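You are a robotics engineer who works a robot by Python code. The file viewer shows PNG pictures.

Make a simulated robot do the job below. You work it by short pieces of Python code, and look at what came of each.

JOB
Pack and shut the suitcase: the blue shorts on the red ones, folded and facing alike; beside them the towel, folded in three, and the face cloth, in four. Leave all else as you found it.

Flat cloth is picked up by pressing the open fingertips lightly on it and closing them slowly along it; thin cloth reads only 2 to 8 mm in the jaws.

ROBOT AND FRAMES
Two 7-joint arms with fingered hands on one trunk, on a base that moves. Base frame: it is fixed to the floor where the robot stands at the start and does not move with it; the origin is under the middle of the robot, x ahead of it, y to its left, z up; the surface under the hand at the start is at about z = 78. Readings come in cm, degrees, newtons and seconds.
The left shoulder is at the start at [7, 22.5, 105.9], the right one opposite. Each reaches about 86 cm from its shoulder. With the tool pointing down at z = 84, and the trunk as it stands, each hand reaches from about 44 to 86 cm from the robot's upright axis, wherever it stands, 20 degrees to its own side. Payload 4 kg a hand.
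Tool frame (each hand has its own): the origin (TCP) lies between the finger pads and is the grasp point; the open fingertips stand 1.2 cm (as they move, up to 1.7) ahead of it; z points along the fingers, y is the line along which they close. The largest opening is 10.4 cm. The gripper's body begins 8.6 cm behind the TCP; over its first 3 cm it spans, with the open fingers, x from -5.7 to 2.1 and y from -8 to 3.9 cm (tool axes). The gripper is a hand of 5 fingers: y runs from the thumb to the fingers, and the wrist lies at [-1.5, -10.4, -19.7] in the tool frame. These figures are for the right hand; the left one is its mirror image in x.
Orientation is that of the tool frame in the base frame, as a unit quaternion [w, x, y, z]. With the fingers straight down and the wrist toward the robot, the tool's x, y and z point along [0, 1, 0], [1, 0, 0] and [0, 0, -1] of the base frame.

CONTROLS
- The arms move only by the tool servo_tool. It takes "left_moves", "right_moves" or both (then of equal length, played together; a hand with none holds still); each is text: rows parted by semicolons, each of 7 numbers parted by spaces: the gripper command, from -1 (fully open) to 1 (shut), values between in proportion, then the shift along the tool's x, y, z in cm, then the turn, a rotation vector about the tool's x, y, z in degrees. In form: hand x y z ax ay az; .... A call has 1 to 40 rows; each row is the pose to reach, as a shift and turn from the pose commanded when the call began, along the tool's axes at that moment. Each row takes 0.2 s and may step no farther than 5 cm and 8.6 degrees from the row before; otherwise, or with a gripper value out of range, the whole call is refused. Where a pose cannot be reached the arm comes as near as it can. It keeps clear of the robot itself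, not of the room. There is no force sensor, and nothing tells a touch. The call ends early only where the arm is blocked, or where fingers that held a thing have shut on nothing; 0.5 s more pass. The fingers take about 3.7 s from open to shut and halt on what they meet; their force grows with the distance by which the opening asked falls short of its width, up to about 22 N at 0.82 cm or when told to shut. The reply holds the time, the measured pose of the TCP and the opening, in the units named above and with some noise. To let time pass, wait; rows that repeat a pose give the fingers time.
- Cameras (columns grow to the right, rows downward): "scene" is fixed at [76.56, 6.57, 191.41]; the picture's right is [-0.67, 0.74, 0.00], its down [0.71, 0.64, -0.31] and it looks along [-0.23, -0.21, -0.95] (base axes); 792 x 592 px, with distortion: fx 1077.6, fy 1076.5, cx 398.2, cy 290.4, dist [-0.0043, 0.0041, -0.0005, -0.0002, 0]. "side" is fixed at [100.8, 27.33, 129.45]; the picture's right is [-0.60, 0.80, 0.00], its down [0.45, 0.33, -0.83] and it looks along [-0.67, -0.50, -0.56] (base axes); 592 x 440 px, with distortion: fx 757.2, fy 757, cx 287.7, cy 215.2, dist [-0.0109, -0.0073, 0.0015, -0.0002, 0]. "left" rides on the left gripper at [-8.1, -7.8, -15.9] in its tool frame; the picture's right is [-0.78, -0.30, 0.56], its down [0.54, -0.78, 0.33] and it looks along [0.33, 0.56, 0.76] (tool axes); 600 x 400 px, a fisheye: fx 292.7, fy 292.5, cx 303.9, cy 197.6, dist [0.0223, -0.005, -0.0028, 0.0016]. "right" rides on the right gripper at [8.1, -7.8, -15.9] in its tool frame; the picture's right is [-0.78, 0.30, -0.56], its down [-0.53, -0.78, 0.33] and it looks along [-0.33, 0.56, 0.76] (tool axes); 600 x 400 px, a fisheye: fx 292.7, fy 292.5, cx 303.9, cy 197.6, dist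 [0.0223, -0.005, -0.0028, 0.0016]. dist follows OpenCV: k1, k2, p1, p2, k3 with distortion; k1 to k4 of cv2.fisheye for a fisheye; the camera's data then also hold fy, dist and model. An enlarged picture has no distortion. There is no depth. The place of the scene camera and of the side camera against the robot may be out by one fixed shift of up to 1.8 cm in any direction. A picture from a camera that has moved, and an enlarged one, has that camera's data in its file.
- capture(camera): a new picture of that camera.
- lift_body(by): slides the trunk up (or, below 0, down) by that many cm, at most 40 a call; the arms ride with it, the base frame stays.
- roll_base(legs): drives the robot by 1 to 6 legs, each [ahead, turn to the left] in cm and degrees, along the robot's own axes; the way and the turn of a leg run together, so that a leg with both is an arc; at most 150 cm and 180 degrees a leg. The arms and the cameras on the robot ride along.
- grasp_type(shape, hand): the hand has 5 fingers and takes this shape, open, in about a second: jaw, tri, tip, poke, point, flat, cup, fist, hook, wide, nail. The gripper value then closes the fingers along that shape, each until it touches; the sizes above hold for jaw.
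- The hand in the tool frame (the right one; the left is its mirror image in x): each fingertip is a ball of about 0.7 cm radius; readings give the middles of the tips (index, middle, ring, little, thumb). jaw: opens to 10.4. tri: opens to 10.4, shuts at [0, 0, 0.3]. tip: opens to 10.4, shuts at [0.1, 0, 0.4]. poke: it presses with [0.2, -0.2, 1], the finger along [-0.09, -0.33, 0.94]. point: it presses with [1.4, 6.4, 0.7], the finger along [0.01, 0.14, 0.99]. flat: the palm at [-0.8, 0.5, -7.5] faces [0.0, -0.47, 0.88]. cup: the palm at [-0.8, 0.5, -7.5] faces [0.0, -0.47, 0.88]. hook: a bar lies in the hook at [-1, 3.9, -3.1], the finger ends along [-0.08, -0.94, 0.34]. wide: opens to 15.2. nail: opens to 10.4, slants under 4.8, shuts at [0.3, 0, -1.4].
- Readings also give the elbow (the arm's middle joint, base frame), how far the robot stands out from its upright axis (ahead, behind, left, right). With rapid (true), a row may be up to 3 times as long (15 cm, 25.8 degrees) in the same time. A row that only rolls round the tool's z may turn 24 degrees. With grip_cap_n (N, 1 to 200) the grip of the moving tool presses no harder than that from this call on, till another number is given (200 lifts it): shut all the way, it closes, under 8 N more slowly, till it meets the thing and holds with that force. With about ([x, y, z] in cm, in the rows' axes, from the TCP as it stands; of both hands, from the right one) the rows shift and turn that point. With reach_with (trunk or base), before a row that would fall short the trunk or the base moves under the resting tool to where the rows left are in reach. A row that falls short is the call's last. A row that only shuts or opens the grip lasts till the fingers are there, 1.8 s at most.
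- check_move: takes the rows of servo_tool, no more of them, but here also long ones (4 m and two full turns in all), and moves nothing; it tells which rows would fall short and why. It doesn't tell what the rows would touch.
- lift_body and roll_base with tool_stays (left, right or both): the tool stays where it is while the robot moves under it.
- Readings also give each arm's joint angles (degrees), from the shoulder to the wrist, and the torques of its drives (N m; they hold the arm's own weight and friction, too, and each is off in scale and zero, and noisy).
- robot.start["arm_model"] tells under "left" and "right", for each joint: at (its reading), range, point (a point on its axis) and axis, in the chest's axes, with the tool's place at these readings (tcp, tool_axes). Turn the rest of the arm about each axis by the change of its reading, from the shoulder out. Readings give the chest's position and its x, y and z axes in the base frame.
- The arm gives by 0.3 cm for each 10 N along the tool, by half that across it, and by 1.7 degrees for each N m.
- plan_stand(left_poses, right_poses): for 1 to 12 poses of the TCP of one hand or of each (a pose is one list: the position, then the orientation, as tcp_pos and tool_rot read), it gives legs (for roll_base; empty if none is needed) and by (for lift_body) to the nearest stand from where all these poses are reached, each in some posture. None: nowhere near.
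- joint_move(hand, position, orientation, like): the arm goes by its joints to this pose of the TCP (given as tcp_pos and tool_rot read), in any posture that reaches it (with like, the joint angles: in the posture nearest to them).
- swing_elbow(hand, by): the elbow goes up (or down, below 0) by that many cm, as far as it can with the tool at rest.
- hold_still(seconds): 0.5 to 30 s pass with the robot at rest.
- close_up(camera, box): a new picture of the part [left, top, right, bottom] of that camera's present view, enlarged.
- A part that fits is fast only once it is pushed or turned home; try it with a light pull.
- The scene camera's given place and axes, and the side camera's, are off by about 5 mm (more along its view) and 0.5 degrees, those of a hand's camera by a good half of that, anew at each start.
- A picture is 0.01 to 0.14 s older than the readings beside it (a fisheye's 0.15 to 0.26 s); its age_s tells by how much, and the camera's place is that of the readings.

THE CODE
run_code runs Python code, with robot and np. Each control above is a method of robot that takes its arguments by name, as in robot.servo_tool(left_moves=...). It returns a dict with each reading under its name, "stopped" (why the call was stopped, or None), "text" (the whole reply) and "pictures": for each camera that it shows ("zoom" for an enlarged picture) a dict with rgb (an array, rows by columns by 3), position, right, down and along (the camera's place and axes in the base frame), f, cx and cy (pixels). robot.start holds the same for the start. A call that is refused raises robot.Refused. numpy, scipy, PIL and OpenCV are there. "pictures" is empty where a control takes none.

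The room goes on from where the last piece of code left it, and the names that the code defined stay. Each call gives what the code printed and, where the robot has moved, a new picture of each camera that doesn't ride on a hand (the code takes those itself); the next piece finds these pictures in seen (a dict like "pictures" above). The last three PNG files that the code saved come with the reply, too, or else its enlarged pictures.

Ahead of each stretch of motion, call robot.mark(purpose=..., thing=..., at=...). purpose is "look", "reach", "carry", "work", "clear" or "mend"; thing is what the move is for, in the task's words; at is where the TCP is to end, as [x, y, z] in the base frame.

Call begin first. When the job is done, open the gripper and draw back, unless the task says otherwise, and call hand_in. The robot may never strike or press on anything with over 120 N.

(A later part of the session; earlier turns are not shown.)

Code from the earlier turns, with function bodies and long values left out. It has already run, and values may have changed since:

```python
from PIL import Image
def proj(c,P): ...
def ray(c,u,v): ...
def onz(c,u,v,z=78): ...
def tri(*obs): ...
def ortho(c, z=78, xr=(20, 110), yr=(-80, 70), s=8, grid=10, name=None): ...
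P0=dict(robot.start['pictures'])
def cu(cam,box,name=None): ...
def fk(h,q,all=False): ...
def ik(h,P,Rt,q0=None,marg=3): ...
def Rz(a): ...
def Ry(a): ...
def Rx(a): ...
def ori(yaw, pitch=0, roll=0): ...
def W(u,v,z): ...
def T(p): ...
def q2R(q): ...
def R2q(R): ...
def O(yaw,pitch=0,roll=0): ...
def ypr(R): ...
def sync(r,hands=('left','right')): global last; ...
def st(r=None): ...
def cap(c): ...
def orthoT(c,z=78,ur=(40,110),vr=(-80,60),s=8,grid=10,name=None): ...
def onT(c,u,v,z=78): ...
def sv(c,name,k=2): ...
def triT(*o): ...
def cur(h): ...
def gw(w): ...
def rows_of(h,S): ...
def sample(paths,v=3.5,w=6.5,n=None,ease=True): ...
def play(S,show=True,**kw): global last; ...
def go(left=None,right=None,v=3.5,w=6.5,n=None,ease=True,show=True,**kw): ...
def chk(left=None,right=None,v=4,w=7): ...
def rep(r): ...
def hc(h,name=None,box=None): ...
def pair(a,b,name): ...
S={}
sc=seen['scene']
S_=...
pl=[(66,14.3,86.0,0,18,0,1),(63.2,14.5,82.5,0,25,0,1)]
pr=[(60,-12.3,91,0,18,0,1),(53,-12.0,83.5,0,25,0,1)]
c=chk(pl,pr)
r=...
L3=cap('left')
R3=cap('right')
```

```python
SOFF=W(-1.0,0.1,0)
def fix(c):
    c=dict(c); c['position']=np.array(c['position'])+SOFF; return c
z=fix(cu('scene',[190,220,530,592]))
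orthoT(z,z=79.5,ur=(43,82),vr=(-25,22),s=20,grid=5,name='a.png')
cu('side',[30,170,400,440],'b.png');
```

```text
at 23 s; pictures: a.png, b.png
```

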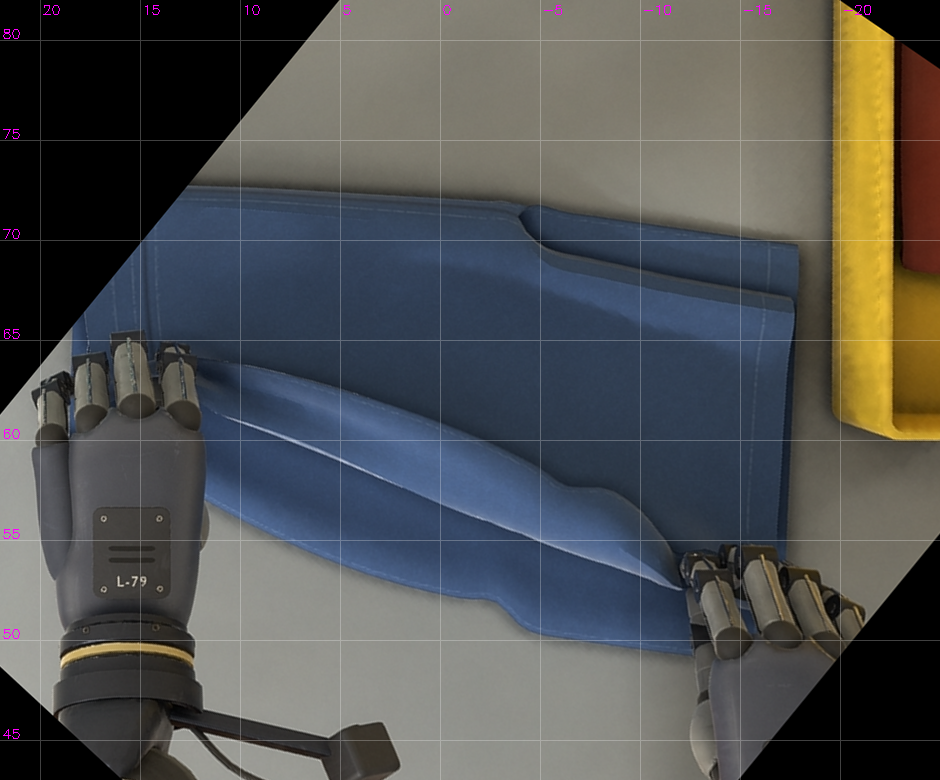

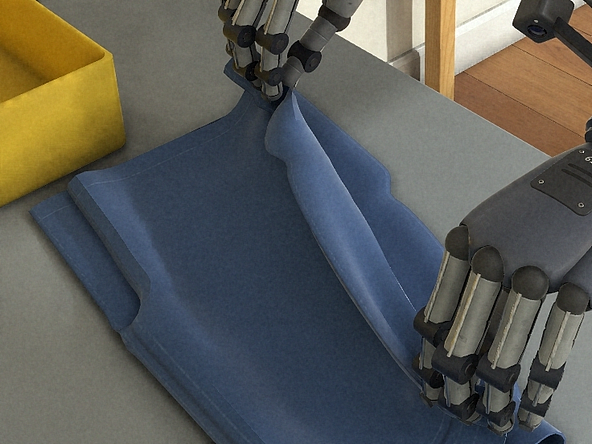

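```python
robot.mark(purpose='work',thing='blue shorts',at=W(65.2,14.4,81.2).round(1).tolist())
pl=[(64.8,14.4,85.0,0,25,0,1),(67.2,14.3,87.0,0,25,0,1),(65.8,14.2,83.8,0,27,0,1),(65.2,14.2,81.3,0,28,0,1)]
pr=[(55.5,-12.0,88.0,0,25,0,1),(60.5,-11.8,93,0,25,0,1),(56.8,-11.6,86,0,27,0,1),(55.2,-11.6,81.3,0,28,0,1)]
r=go(pl,pr,v=2.4)
z=fix(cu('scene',[190,220,530,592]))
orthoT(z,z=79.5,ur=(43,82),vr=(-25,22),s=20,grid=5,name='a.png');
```

```text
t 25.7 stopped None | base [7.  1.1] hd -0.6 chest z 114.93
  left [65.09 14.16 81.39] [ 0.  28.2 -0.1] w 0.28 err [-0.11 -0.04  0.09] q [48.3, 41.1, -79.1, 110.8, -10.3, -68.5, 85.8] elb [34. 44. 98.]
  right [ 55.1  -11.63  81.36] [ 0.2 27.9 -0.1] w 0.6 err [-0.1  -0.03  0.06] q [34.7, 44.2, -75.6, 126.9, -20.0, -78.2, 82.8] elb [ 28. -43.  95.]
at 26 s; pictures: scene, side, a.png
```

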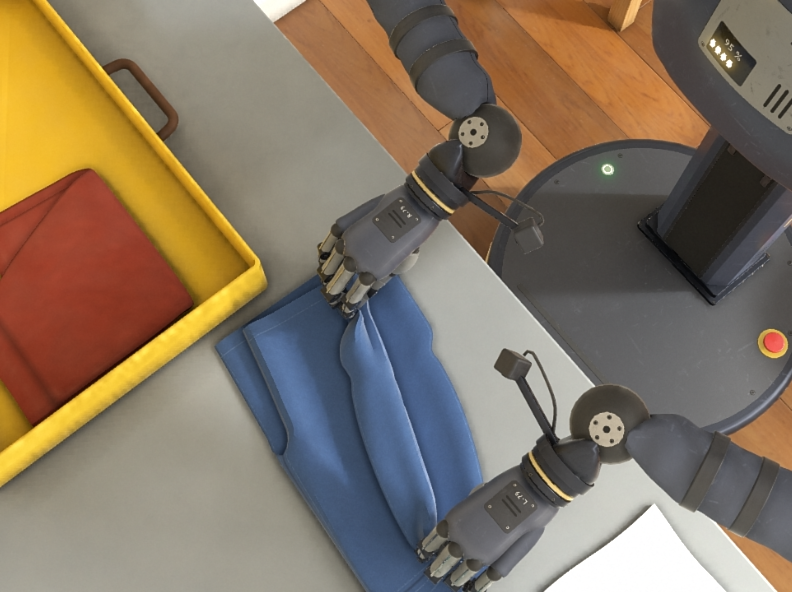

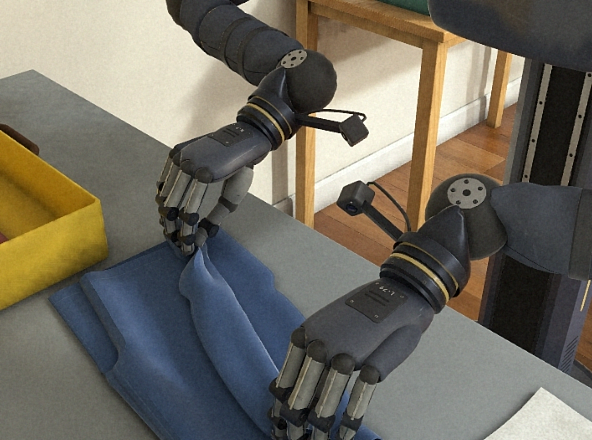

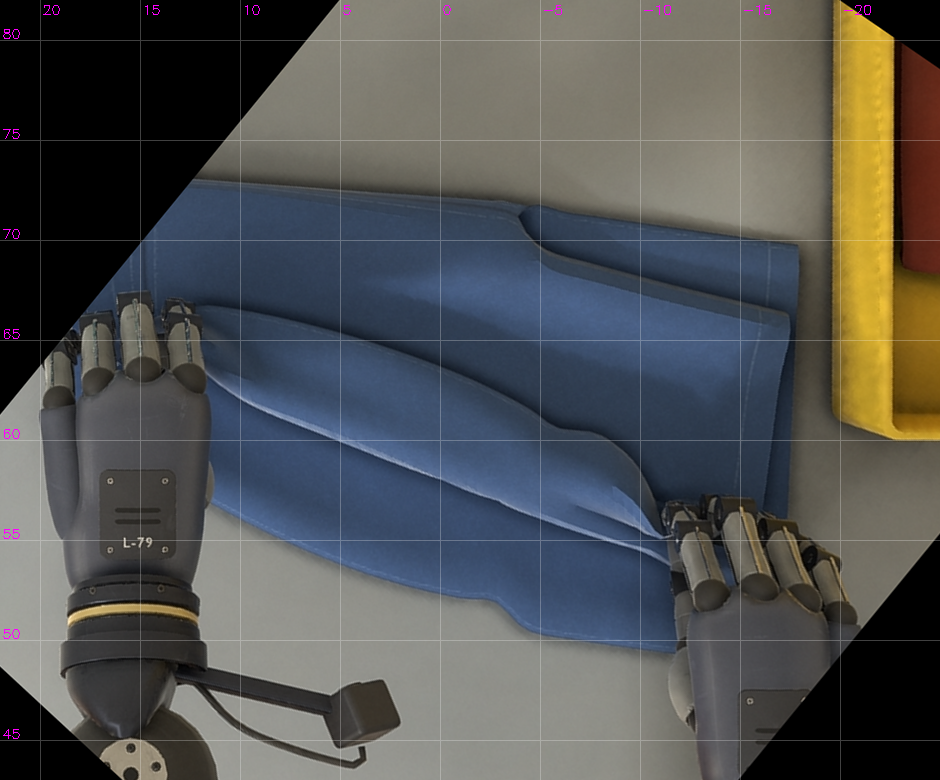

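```python
robot.mark(purpose='clear',thing='blue shorts',at=W(58,16,90).round(1).tolist())
g=gw(3.5)
pl=[(64.4,14.2,81.3,0,28,0,gw(1.6)),(61.5,14.2,81.4,0,27,0,g),(57.5,14.5,82.5,0,22,0,g),(56,16,90,0,10,0,gw(4.5))]
pr=[(54.4,-11.6,81.3,0,28,0,gw(1.6)),(51.5,-11.6,81.4,0,26,0,g),(48,-11.6,82.5,0,18,0,g),(49,-15,91,0,8,0,gw(4.5))]
c=chk(pl,pr)
r=go(pl,pr,v=1.8)
z=fix(cu('scene',[190,220,530,592]))
orthoT(z,z=79.5,ur=(43,82),vr=(-25,22),s=20,grid=5,name='a.png');
```

```text
11 rows: every row is in reach
left fingertips at the last pose, as now bent (base frame): [[58.8, 6.4, 89.8], [58.6, 8.4, 89.9], [58.4, 10.0, 90.0], [58.6, 11.5, 91.3], [57.4, 7.0, 89.9]]
right fingertips at the last pose, as now bent (base frame): [[47.3, -21.9, 90.8], [46.8, -23.5, 90.9], [46.2, -25.0, 91.0], [46.0, -26.6, 92.3], [45.9, -22.1, 91.0]]
t 29.6 stopped None | base [7.  1.1] hd -0.6 chest z 115.0
  left [55.88 16.01 90.01] [-0.   9.8  0. ] w 4.4 err [-0.12  0.01  0.01] q [56.7, 48.5, -69.2, 131.8, 24.8, -88.4, 74.4] elb [ 34.  47. 103.]
  right [ 49.2  -15.01  90.95] [0.1 7.8 0.3] w 4.34 err [ 0.2  -0.01 -0.05] q [46.1, 50.6, -58.8, 143.7, 25.1, -96.8, 71.8] elb [ 30. -46. 100.]
at 30 s; pictures: scene, side, a.png
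```

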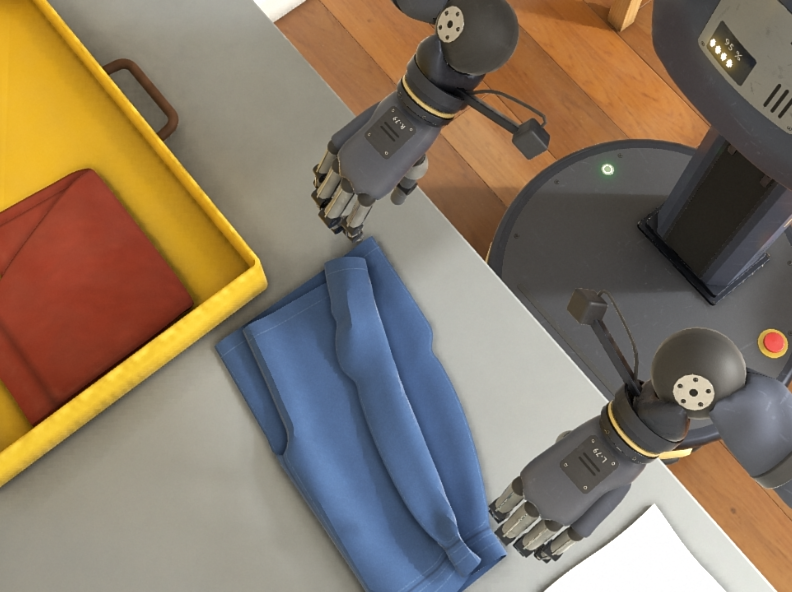

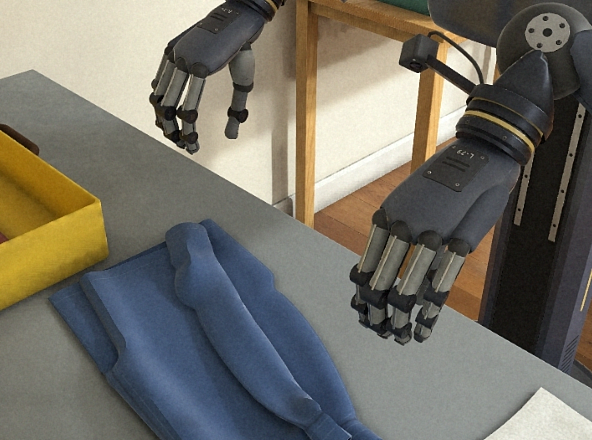

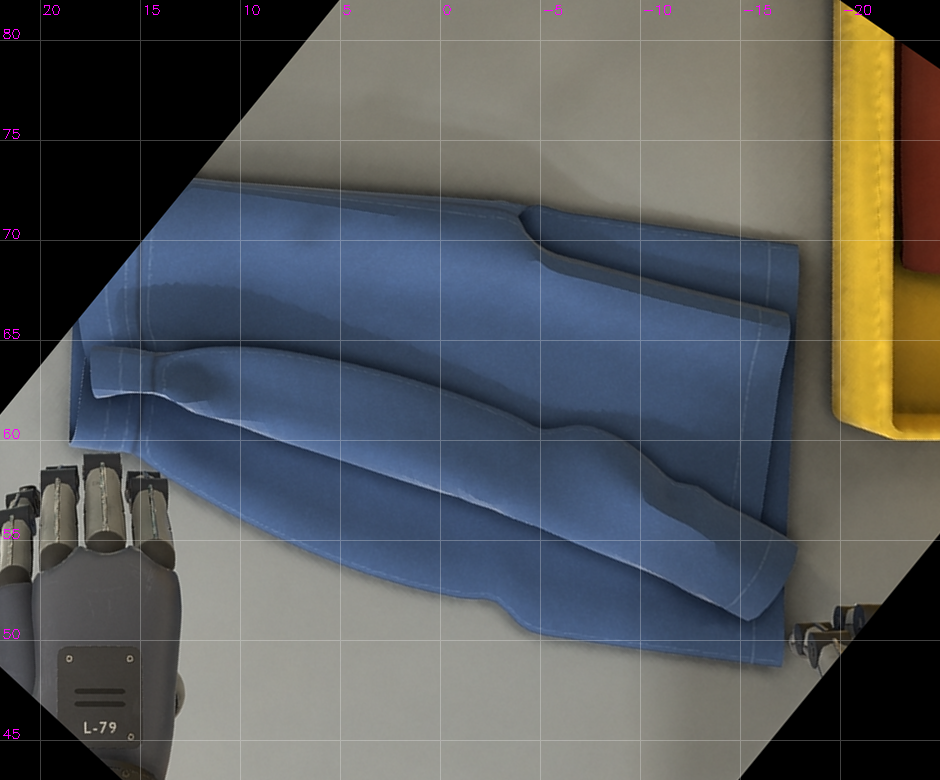

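```python
zs=fix(cu('side',[40,190,390,440],'a.png'))
L4=cap('left');R4=cap('right');sv(L4,'b.png');sv(R4,'c.png')
```

```text
at 30 s; pictures: a.png, b.png, c.png
```

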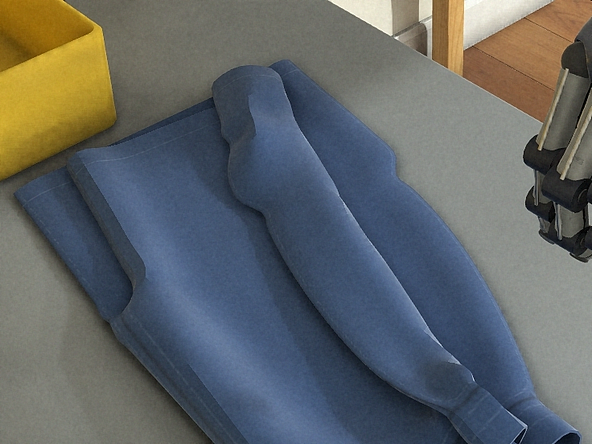

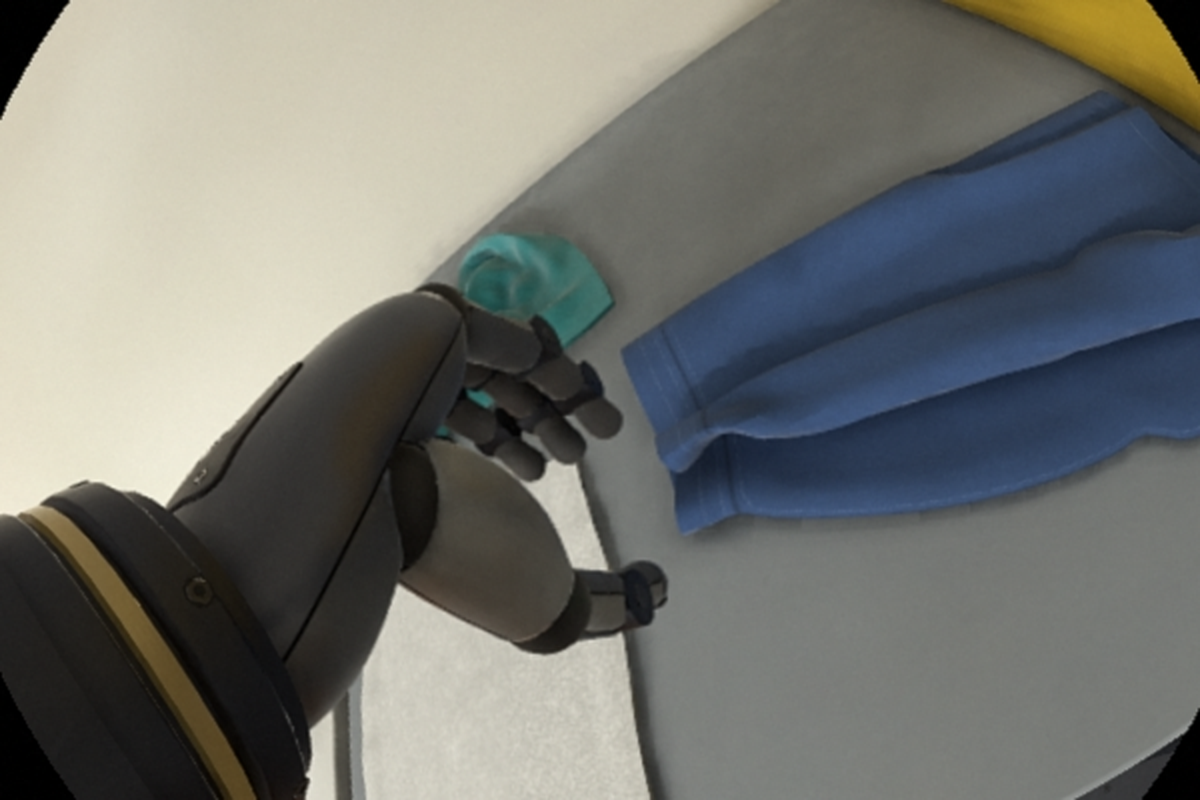

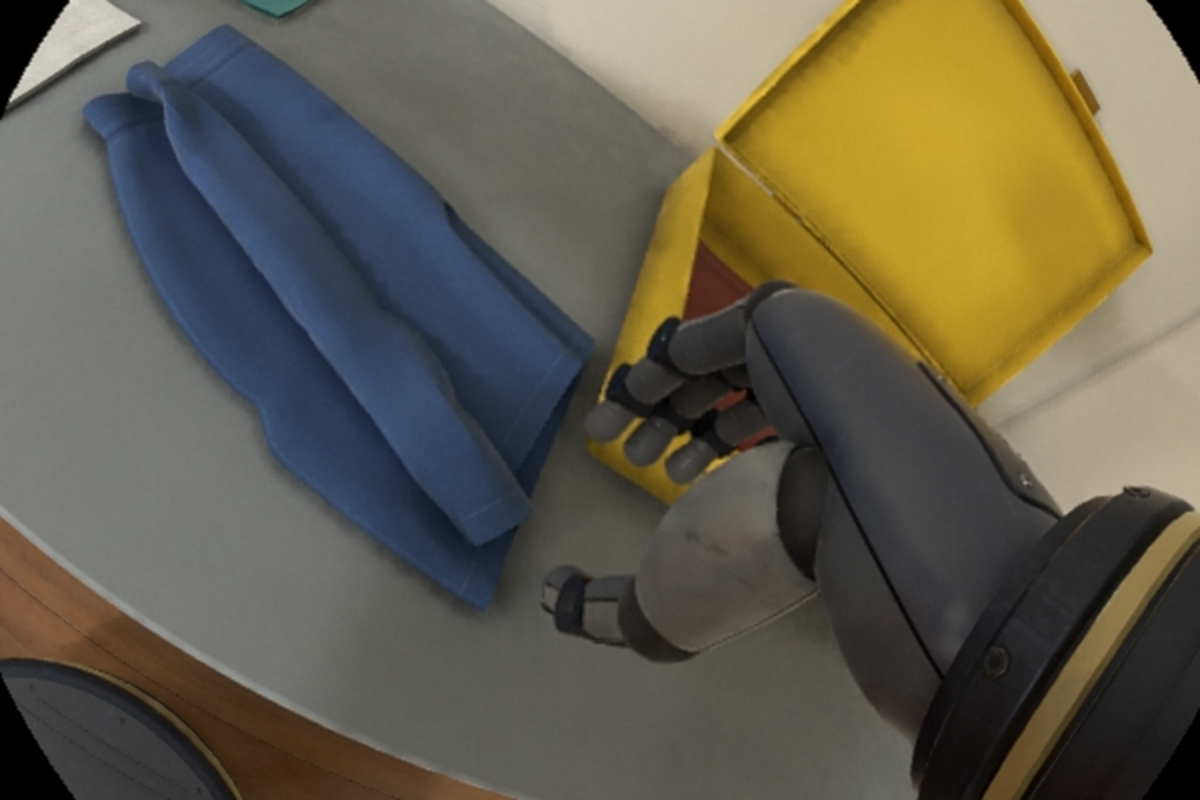

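```python
sc=fix(seen['scene']); sd=fix(seen['side'])
print('flap hem edge',triT((sc,326,263),(R4,531/2,510/2)),triT((sc,326,263),(zs,213,86)))
print('flap hem crease',triT((sc,366,259),(R4,477/2,545/2)))
print('notch',triT((sc,355,380),(zs,264,211)),triT((sc,355,380),(R4,385/2,312/2)))
print('low notch',triT((sc,432,349),(zs,398,178)),triT((sc,432,349),(R4,260/2,408/2)),triT((L4,1138/2,438/2),(R4,260/2,408/2)))
print('upper inner hem',triT((sc,243,327),(zs,70,155)),triT((L4,1140/2,108/2),(R4,583/2,365/2)))
print('lower inner hem',triT((sc,217,345),(zs,15,194)),triT((L4,1103/2,91/2),(R4,594/2,342/2)))
print('waist flap',triT((sc,466,576),(L4,660/2,452/2)),triT((sc,481,561),(L4,680/2,472/2),(R4,130/2,75/2)))
print('waist fold',triT((L4,622/2,351/2),(R4,228/2,25/2)))
print('flap waist seam',triT((sc,445,550),(zs,447,414)))
```

```text
flap hem edge (array([ 54.51, -17.7 ,  78.89]), array([0.21, 0.21])) (array([ 54.67, -17.79,  79.48]), array([0.1, 0.1]))
flap hem crease (array([ 50.87, -15.24,  79.41]), array([0.08, 0.08]))
notch (array([60.37, -5.38, 79.45]), array([0.01, 0.01])) (array([60.29, -5.2 , 79.31]), array([0.21, 0.21]))
low notch (array([51.61, -3.02, 78.31]), array([0.01, 0.01])) (array([51.58, -2.73, 78.71]), array([0.24, 0.24])) (array([51.82, -2.47, 78.18]), array([0.13, 0.13]))
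upper inner hem (array([ 66.07, -17.42,  80.06]), array([0.04, 0.04])) (array([ 65.46, -17.27,  79.61]), array([0.09, 0.09]))
lower inner hem (array([ 69.54, -18.15,  78.55]), array([0.15, 0.15])) (array([ 69.14, -17.9 ,  78.55]), array([0.15, 0.15]))
waist flap (array([64.31, 17.76, 80.5 ]), array([0.26, 0.26])) (array([62.23, 17.35, 81.09]), array([0.15, 0.33, 0.3 ]))
waist fold (array([72.39, 18.18, 80.73]), array([0.12, 0.12]))
flap waist seam (array([64.61, 14.18, 81.39]), array([0.17, 0.17]))
at 30 s; pictures: none, as the robot has not moved
```

```python
robot.mark(purpose='mend',thing='blue shorts',at=W(60.9,-1.65,80).round(1).tolist())
g=gw(2.7)
pl=[(60,2,87.5,-16,2,0,g),(61.0,-1.65,82.5,-21,0,0,g),(61.0,-1.65,80.0,-21,0,0,g)]
pr=[(52,-25,98,0,2,0,gw(4.5)),(54,-30,103,0,0,0,gw(4.5)),(54,-30.5,103.5,0,0,0,gw(4.5))]
r=go(pl,pr,v=3); rep(r)
a=hc('left')
def shut(hs,n=8,hold=2,dz=0,du=(0,0)):
    S={}
    for h in hs:
        c=cur(h); s=np.tile(c,(n+hold,1)); f=np.r_[np.linspace(0,1,n+1)[1:],np.ones(hold)]
        s[:,6]=c[6]+(1-c[6])*f; s[:,2]+=dz; d=du[h] if isinstance(du,dict) else du
        s[:,0]+=d[0]*f; s[:,1]+=d[1]*f; S[h]=s
    return play(S)
r=shut(['left'],6,2); rep(r)
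pair(a,hc('left'),'a.png')
```

```text
t 32.3 stopped None | base [7.  1.1] hd -0.6 chest z 114.98
  left [60.89 -1.7  80.06] [-21.    0.3  -0. ] w 2.78 err [-0.11 -0.05  0.06] q [58.7, 19.7, -78.4, 97.1, 30.4, -71.6, 56.9] elb [41. 33. 99.]
  right [ 53.91 -30.59 103.56] [ 0.3  0.1 -0.1] w 4.36 err [-0.09 -0.09  0.06] q [58.7, 72.3, -37.0, 125.7, 68.6, -88.0, 44.1] elb [ 24. -52. 110.]
   left [[-0.58, 2.03, 0.36], [1.05, 2.08, 0.38], [2.75, 2.17, 0.11], [4.25, 2.32, -1.18], [0.05, -2.11, 0.29]] [15.65, 1.7, 7.57, 3.39, -0.72, 0.29, 0.09]
   right [[0.59, 2.93, 0.41], [-1.12, 3.04, 0.43], [-2.75, 3.02, 0.0], [-4.32, 3.14, -1.18], [-0.08, -2.97, 0.28]] [10.54, 6.25, 5.13, 0.22, -0.56, 0.45, 0.15]
!! stopped in row 8 (left hand): the held thing left the tool; the commanded pose is now the measured one []
t: 35.5
left_tcp_pos: [59.92, -10.87, 80.07]
left_tool_rot: [0.002, 0.865, 0.502, 0.001]
left_gripper_width: 0.0
left_shape: jaw
left_fingertips: [[-0.83, 0.33, 0.4], [0.92, 0.32, 0.53], [2.7, -0.01, -0.02], [4.39, 0.22, -1.33], [0.01, 0.19, 0.18]]
left_joint angles: [58.7, 19.7, -78.3, 97.1, 30.4, -71.6, 57.0]
left_joint torques: [15.76, 2.07, 7.77, 3.16, -0.72, 0.43, 0.07]
left_elbow: [45.8, 26.2, 98.8]
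right_tcp_pos: [48.7, -38.37, 103.52]
right_tool_rot: [0.001, 0.757, 0.653, 0.0]
right_gripper_width: 4.36
right_shape: jaw
right_fingertips: [[0.59, 2.93, 0.41], [-1.12, 3.04, 0.43], [-2.75,
t 35.5 stopped stopped in row 8 (left hand): the held thing left the tool; the commanded pose is now the measured one | base [7.  1.1] hd -0.6 chest z 114.98
  left [60.87 -1.68 80.07] [-21.    0.3  -0. ] w 0.0 err [-0.13 -0.03  0.07] q [58.7, 19.7, -78.3, 97.1, 30.4, -71.6, 57.0] elb [41. 33. 99.]
  right [ 53.94 -30.56 103.52] [ 0.3  0.1 -0.1] w 4.36 err [-0.06 -0.06  0.02] q [58.6, 72.3, -37.0, 125.6, 68.5, -88.0, 44.1] elb [ 24. -52. 110.]
   left [[-0.83, 0.33, 0.4], [0.92, 0.32, 0.53], [2.7, -0.01, -0.02], [4.39, 0.22, -1.33], [0.01, 0.19, 0.18]] [15.76, 2.07, 7.77, 3.16, -0.72, 0.43, 0.07]
   right [[0.59, 2.93, 0.41], [-1.12, 3.04, 0.43], [-2.75, 3.02, 0.0], [-4.32, 3.14, -1.18], [-0.08, -2.97, 0.28]] [11.12, 6.28, 5.09, -0.06, -0.7, 0.37, 0.2]
at 36 s; pictures: scene, side, a.png
```

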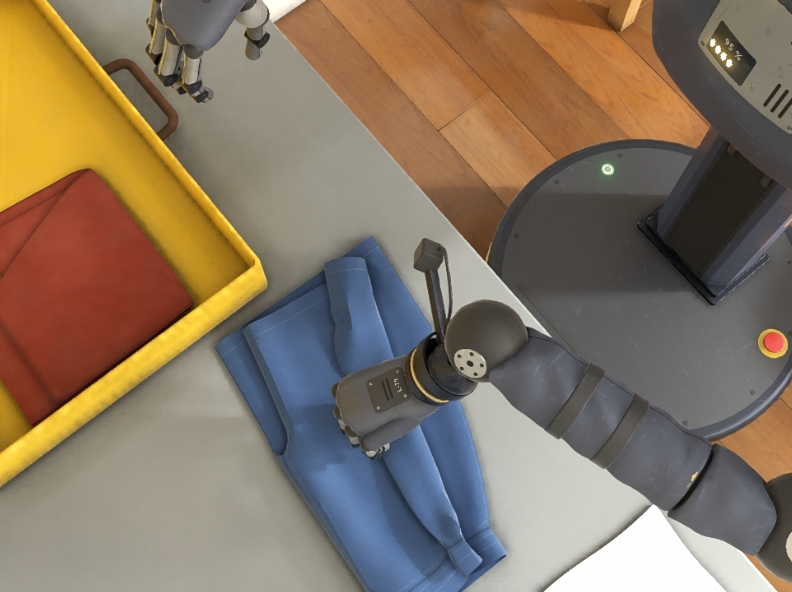

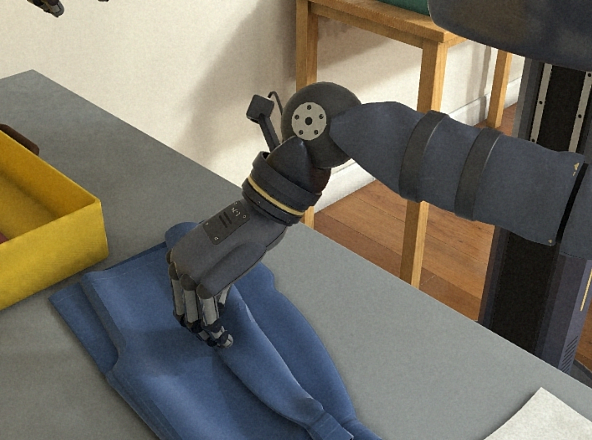

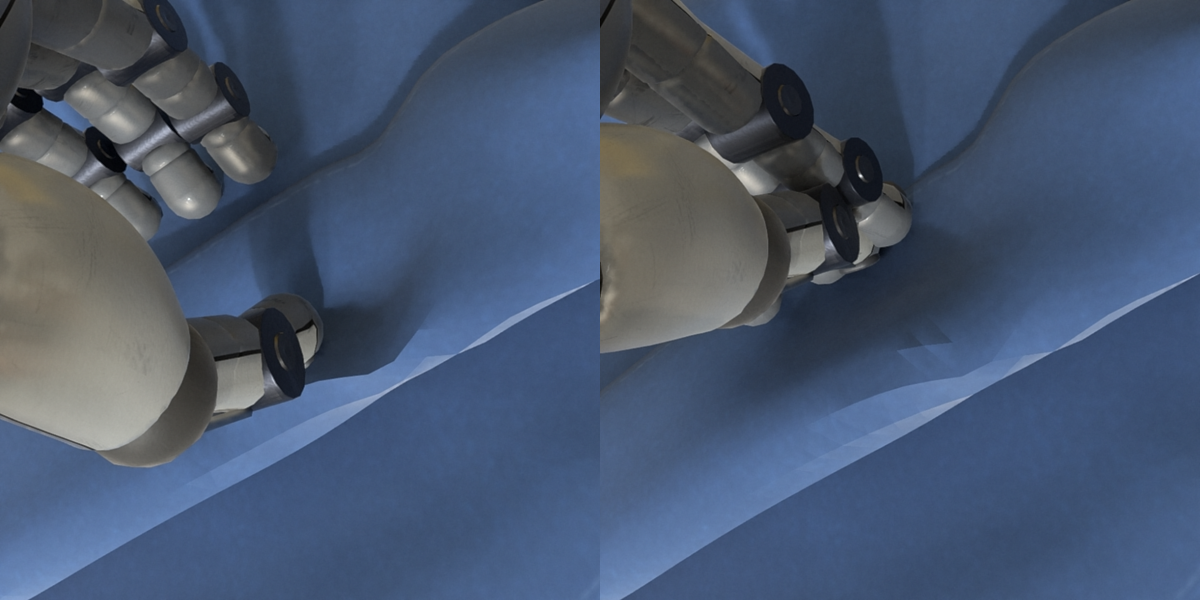

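```python
n_=np.array([np.cos(np.radians(-21)),np.sin(np.radians(-21))])
p0=np.array([62.0,-2.1])
robot.mark(purpose='mend',thing='blue shorts',at=W(57.7,-0.5,79.7).round(1).tolist())
r=go([(61.4,-1.9,81.4,-21,-3,0,gw(1.3)),(p0[0],p0[1],81.2,-21,-6,0,gw(1.3)),(p0[0],p0[1],79.67,-21,-6,0,gw(1.3))],v=0.8); rep(r)
a=hc('left')
ws=np.linspace(1.3,10.4,20)[1:]
s=[]
for w_ in ws:
    p=p0-n_*(w_-1.3)/2; s.append([p[0],p[1],79.67-0.05*(w_/10.4),-21,-np.degrees(0.27/(w_+1.4)),0,gw(w_)])
r=play({'left':np.array(s)}); rep(r)
pair(a,hc('left',box=[230,170,430,370]),'a.png')
```

```text
t 38.2 stopped None | base [7.  1.1] hd -0.6 chest z 114.99
  left [62.01 -2.11 79.76] [-21.1  -5.8   0.1] w 1.2 err [ 0.01 -0.01  0.09] q [60.7, 16.0, -77.0, 89.4, 37.8, -73.2, 51.6] elb [ 42.  31. 100.]
  right [ 53.91 -30.56 103.54] [ 0.3  0.1 -0.1] w 4.36 err [-0.09 -0.06  0.04] q [58.6, 72.2, -37.0, 125.6, 68.5, -88.0, 44.1] elb [ 24. -52. 110.]
   left [[-0.6, 1.31, 0.35], [1.09, 1.41, 0.33], [2.6, 1.4, 0.0], [4.13, 1.56, -1.18], [-0.06, -1.44, 0.25]] [16.04, 1.95, 7.0, 2.85, -0.54, 0.25, 0.07]
   right [[0.59, 2.93, 0.41], [-1.12, 3.04, 0.43], [-2.75, 3.02, 0.0], [-4.32, 3.14, -1.18], [-0.08, -2.97, 0.28]] [10.64, 6.35, 5.04, 0.01, -0.71, 0.44, 0.19]
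t 42.4 stopped None | base [7.  1.1] hd -0.6 chest z 114.98
  left [57.73 -0.45 79.66] [-21.   -1.3  -0.2] w 10.3 err [-0.02  0.02  0.04] q [57.1, 22.7, -79.0, 103.6, 29.9, -74.5, 59.4] elb [40. 34. 98.]
  right [ 53.92 -30.57 103.53] [ 0.3  0.1 -0.1] w 4.36 err [-0.08 -0.07  0.03] q [58.6, 72.3, -37.0, 125.6, 68.5, -88.0, 44.1] elb [ 24. -52. 110.]
   left [[-0.57, 5.72, 0.25], [1.04, 6.24, 0.27], [2.8, 5.91, -0.03], [4.18, 5.37, -1.78], [0.1, -5.88, 0.26]] [14.47, 2.58, 7.15, 2.44, -0.65, 0.33, 0.02]
   right [[0.59, 2.93, 0.41], [-1.12, 3.04, 0.43], [-2.75, 3.02, 0.0], [-4.32, 3.14, -1.18], [-0.08, -2.97, 0.28]] [11.08, 6.27, 4.8, -0.11, -0.71, 0.4, 0.18]
at 42 s; pictures: scene, side, a.png
```

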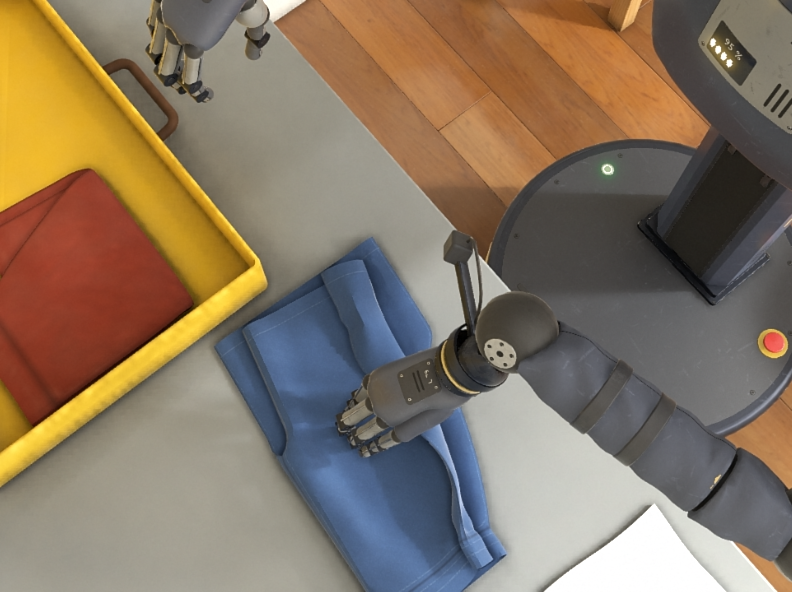

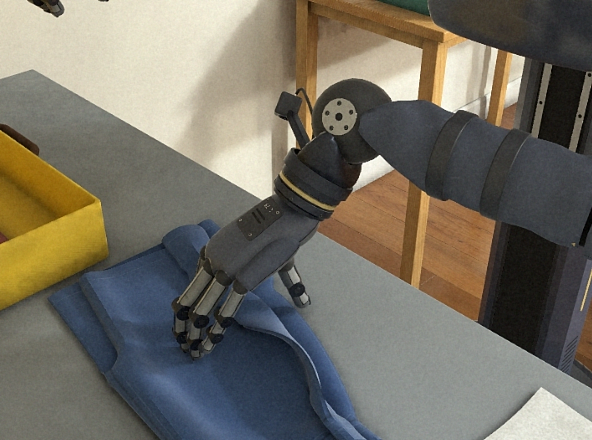

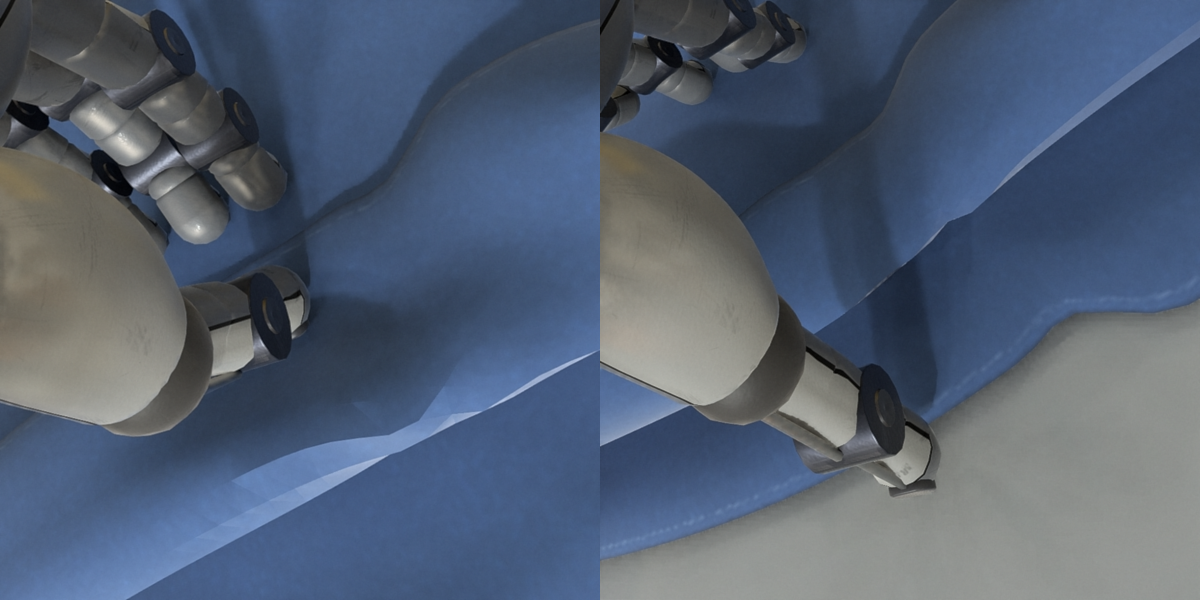

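```python
z=fix(cu('scene',[190,220,530,592]))
orthoT(z,z=79.5,ur=(43,82),vr=(-25,22),s=20,grid=5,name='a.png')
zr=cu('right',[0,20,240,260]); orthoT(zr,z=79.5,ur=(43,82),vr=(-25,22),s=20,grid=5,name='b.png')
zl=cu('left',[300,100,600,400]); orthoT(zl,z=79.5,ur=(43,82),vr=(-25,22),s=20,grid=5,name='c.png');
```

```text
at 42 s; pictures: a.png, b.png, c.png
```

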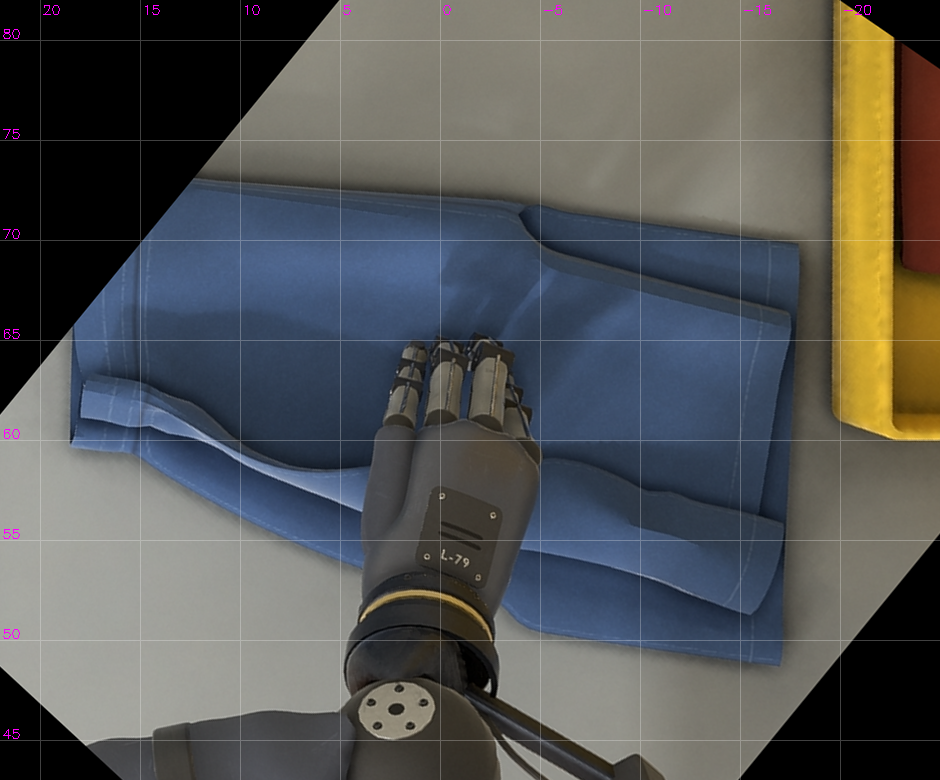

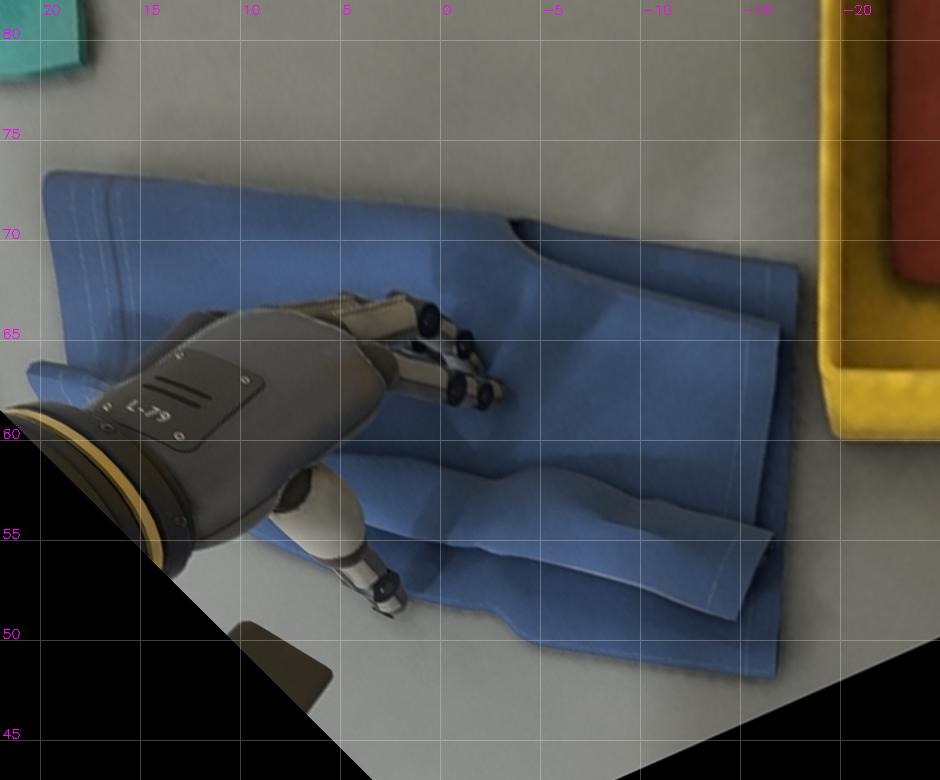

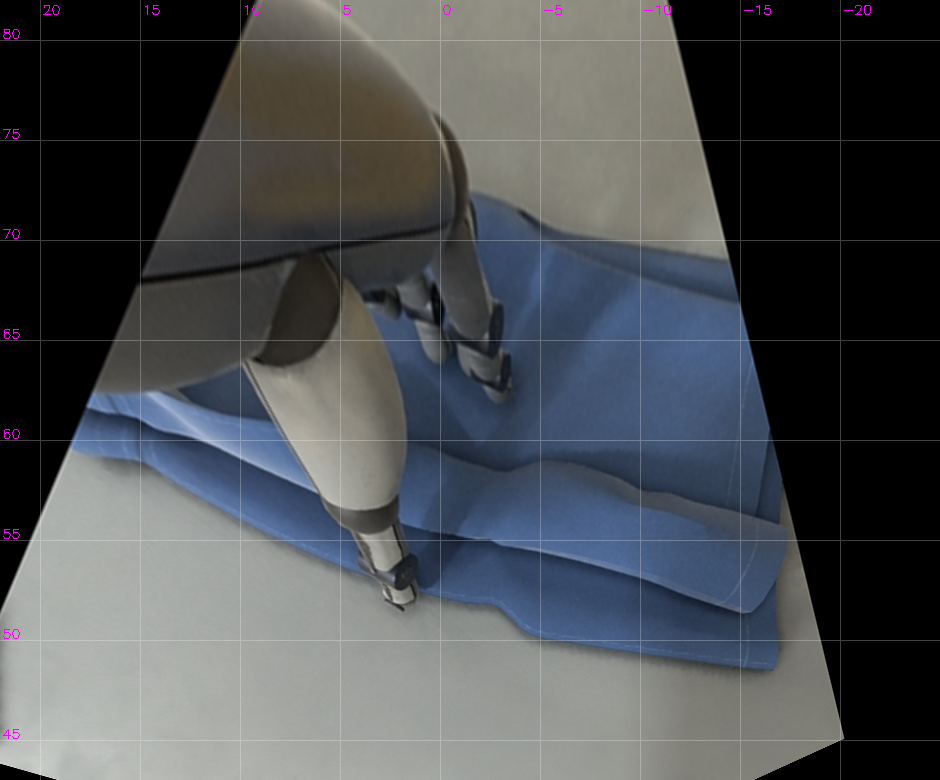

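```python
def stroke(h,edge,yaw,zf,dth,wend=10.4,inside=1.0,w0=1.3):
    n_=np.array([np.cos(np.radians(yaw)),np.sin(np.radians(yaw))])
    p0=np.array(edge)+n_*((w0+1.4)/2-inside)
    s=[]
    for w_ in np.linspace(w0,wend,int((wend-w0)/0.48)+1):
        p=p0-n_*(w_-w0)/2; s.append([p[0],p[1],zf+1.08+dth/2,yaw,-np.degrees(dth/(w_+1.4)),0,gw(w_)])
    return np.array(s)
s=stroke('left',(57.8,-8.8),-14,78.38,0.05)
robot.mark(purpose='mend',thing='blue shorts',at=W(*s[-1,:3]).round(1).tolist())
a0=s[0].copy();a0[2]=82.5
r=go([(57.8,-0.8,83,-20,-1,0,gw(9)),(58,-5,84.5,-17,-1,0,gw(4.5)),tuple(a0),tuple(s[0])],v=1.6); rep(r)
a=hc('left')
r=play({'left':s[1:]}); rep(r)
pair(a,hc('left',box=[230,170,430,370]),'a.png')
```

```text
t 46.9 stopped None | base [7.  1.1] hd -0.6 chest z 115.02
  left [58.07 -8.94 79.69] [-14.4  -1.2  -0. ] w 1.28 err [-0.07 -0.05  0.2 ] q [57.7, 6.5, -80.1, 91.1, 25.1, -81.0, 67.3] elb [42. 25. 98.]
  right [ 53.9  -30.55 103.54] [ 0.3  0.2 -0.1] w 4.36 err [-0.1  -0.05  0.04] q [58.6, 72.3, -37.0, 125.7, 68.5, -87.9, 44.1] elb [ 24. -52. 111.]
   left [[-0.61, 1.32, 0.43], [1.13, 1.4, 0.41], [2.71, 1.39, 0.03], [4.32, 1.69, -1.18], [-0.08, -1.44, 0.32]] [13.85, 0.68, 6.08, 2.05, -0.54, 0.1, -0.03]
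   right [[0.59, 2.93, 0.41], [-1.12, 3.04, 0.43], [-2.75, 3.02, 0.0], [-4.32, 3.14, -1.18], [-0.08, -2.97, 0.28]] [10.55, 6.72, 4.88, -0.02, -0.74, 0.41, 0.19]
t 51.0 stopped None | base [7.  1.1] hd -0.6 chest z 115.01
  left [53.76 -7.75 79.5 ] [-13.9  -0.1   0.2] w 10.16 err [0.04 0.04 0.02] q [55.5, 9.4, -82.7, 101.2, 21.2, -86.3, 72.9] elb [41. 27. 97.]
  right [ 53.94 -30.57 103.52] [ 0.3  0.1 -0.1] w 4.36 err [-0.06 -0.07  0.02] q [58.6, 72.3, -37.0, 125.6, 68.5, -87.9, 44.1] elb [ 24. -52. 110.]
   left [[-0.61, 5.85, 0.2], [1.11, 6.29, 0.41], [2.77, 5.95, 0.14], [4.3, 5.35, -1.83], [0.02, -5.92, 0.2]] [14.27, 0.35, 6.5, 3.23, -0.57, 0.02, 0.01]
   right [[0.59, 2.93, 0.41], [-1.12, 3.04, 0.43], [-2.75, 3.02, 0.0], [-4.32, 3.14, -1.18], [-0.08, -2.97, 0.28]] [10.89, 6.36, 4.94, -0.21, -0.73, 0.43, 0.2]
at 51 s; pictures: scene, side, a.png
```

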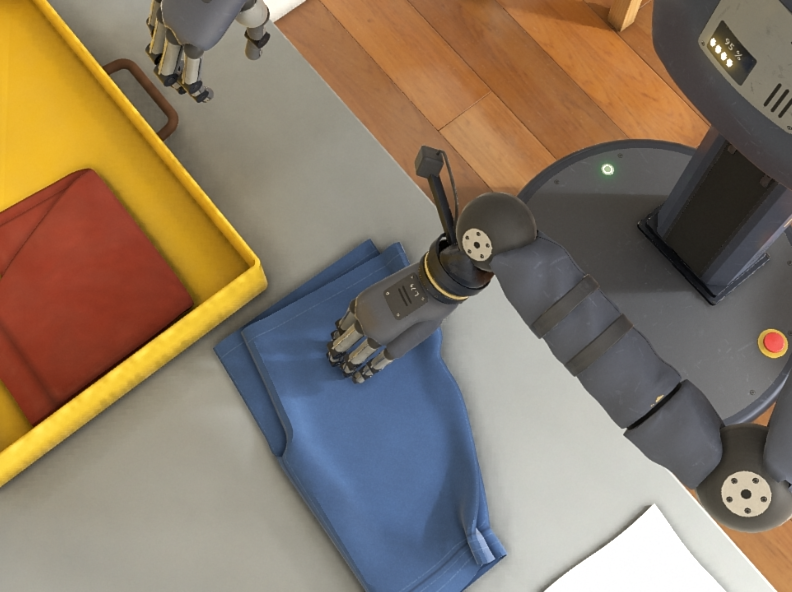

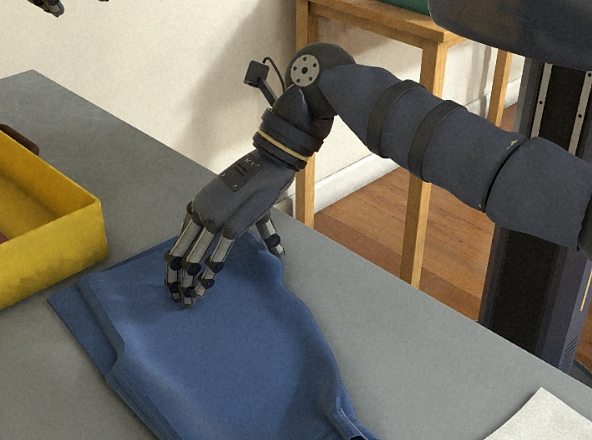

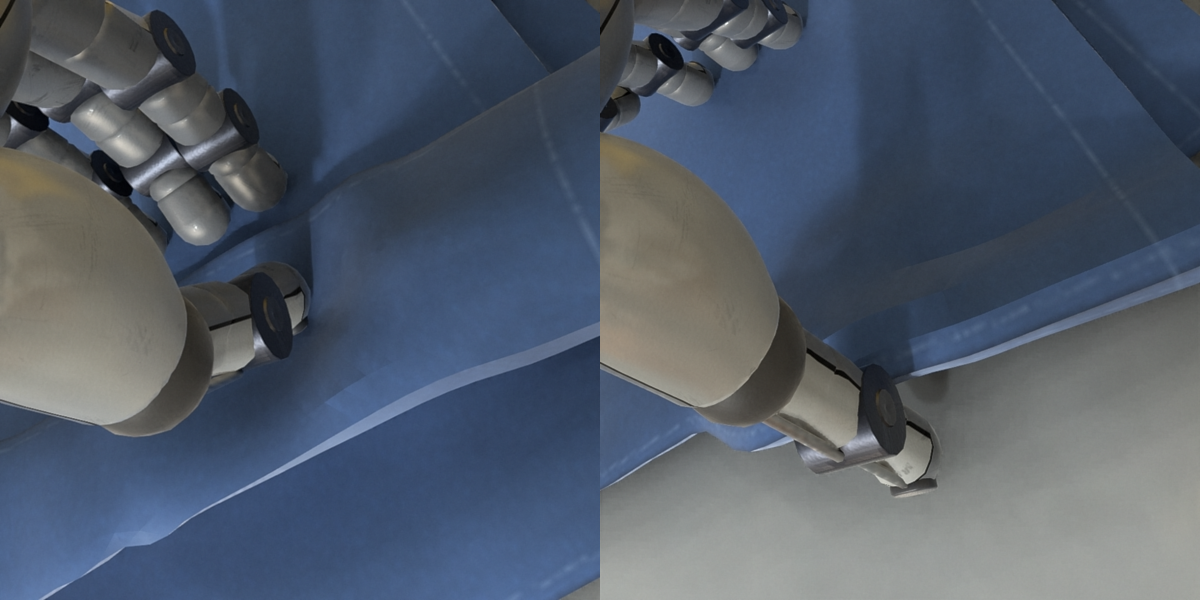

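```python
robot.mark(purpose='reach',thing='blue shorts',at=W(64.8,14.8,79.5).round(1).tolist())
g=gw(4.8)
pl=[(54.2,-7,83.5,-18,0,0,gw(9.5)),(60,5,88,-55,0,0,gw(6.5)),(64.8,14.8,85,-92,0,0,g)]
c=chk(pl+[(64.8,14.8,79.5)])
r=go(pl,v=3.2,w=7)
z=fix(cu('scene',[190,220,530,592]))
orthoT(z,z=79.5,ur=(43,82),vr=(-25,22),s=20,grid=5,name='a.png')
L5=cap('left');sv(L5,'b.png')
zr=cu('right',[0,20,240,260]); orthoT(zr,z=79.5,ur=(43,82),vr=(-25,22),s=20,grid=5,name='c.png');
```

```text
16 rows: every row is in reach
left fingertips at the last pose, as now bent (base frame): [[64.6, -0.9, 79.3], [66.2, -1.6, 79.1], [67.9, -1.5, 79.4], [69.5, -1.3, 81.3], [67.4, 10.6, 79.3]]
t 54.4 stopped None | base [7.  1.1] hd -0.6 chest z 115.04
  left [64.87 14.78 84.99] [-92.    0.1   0. ] w 4.84 err [ 0.07 -0.02 -0.01] q [65.9, 35.2, -67.1, 73.2, 101.3, -73.0, -62.3] elb [ 40.  41. 104.]
  right [ 53.94 -30.56 103.52] [ 0.3  0.1 -0.1] w 4.36 err [-0.06 -0.06  0.02] q [58.5, 72.3, -37.0, 125.7, 68.5, -87.9, 44.1] elb [ 24. -52. 111.]
at 54 s; pictures: scene, side, a.png, b.png, c.png
```

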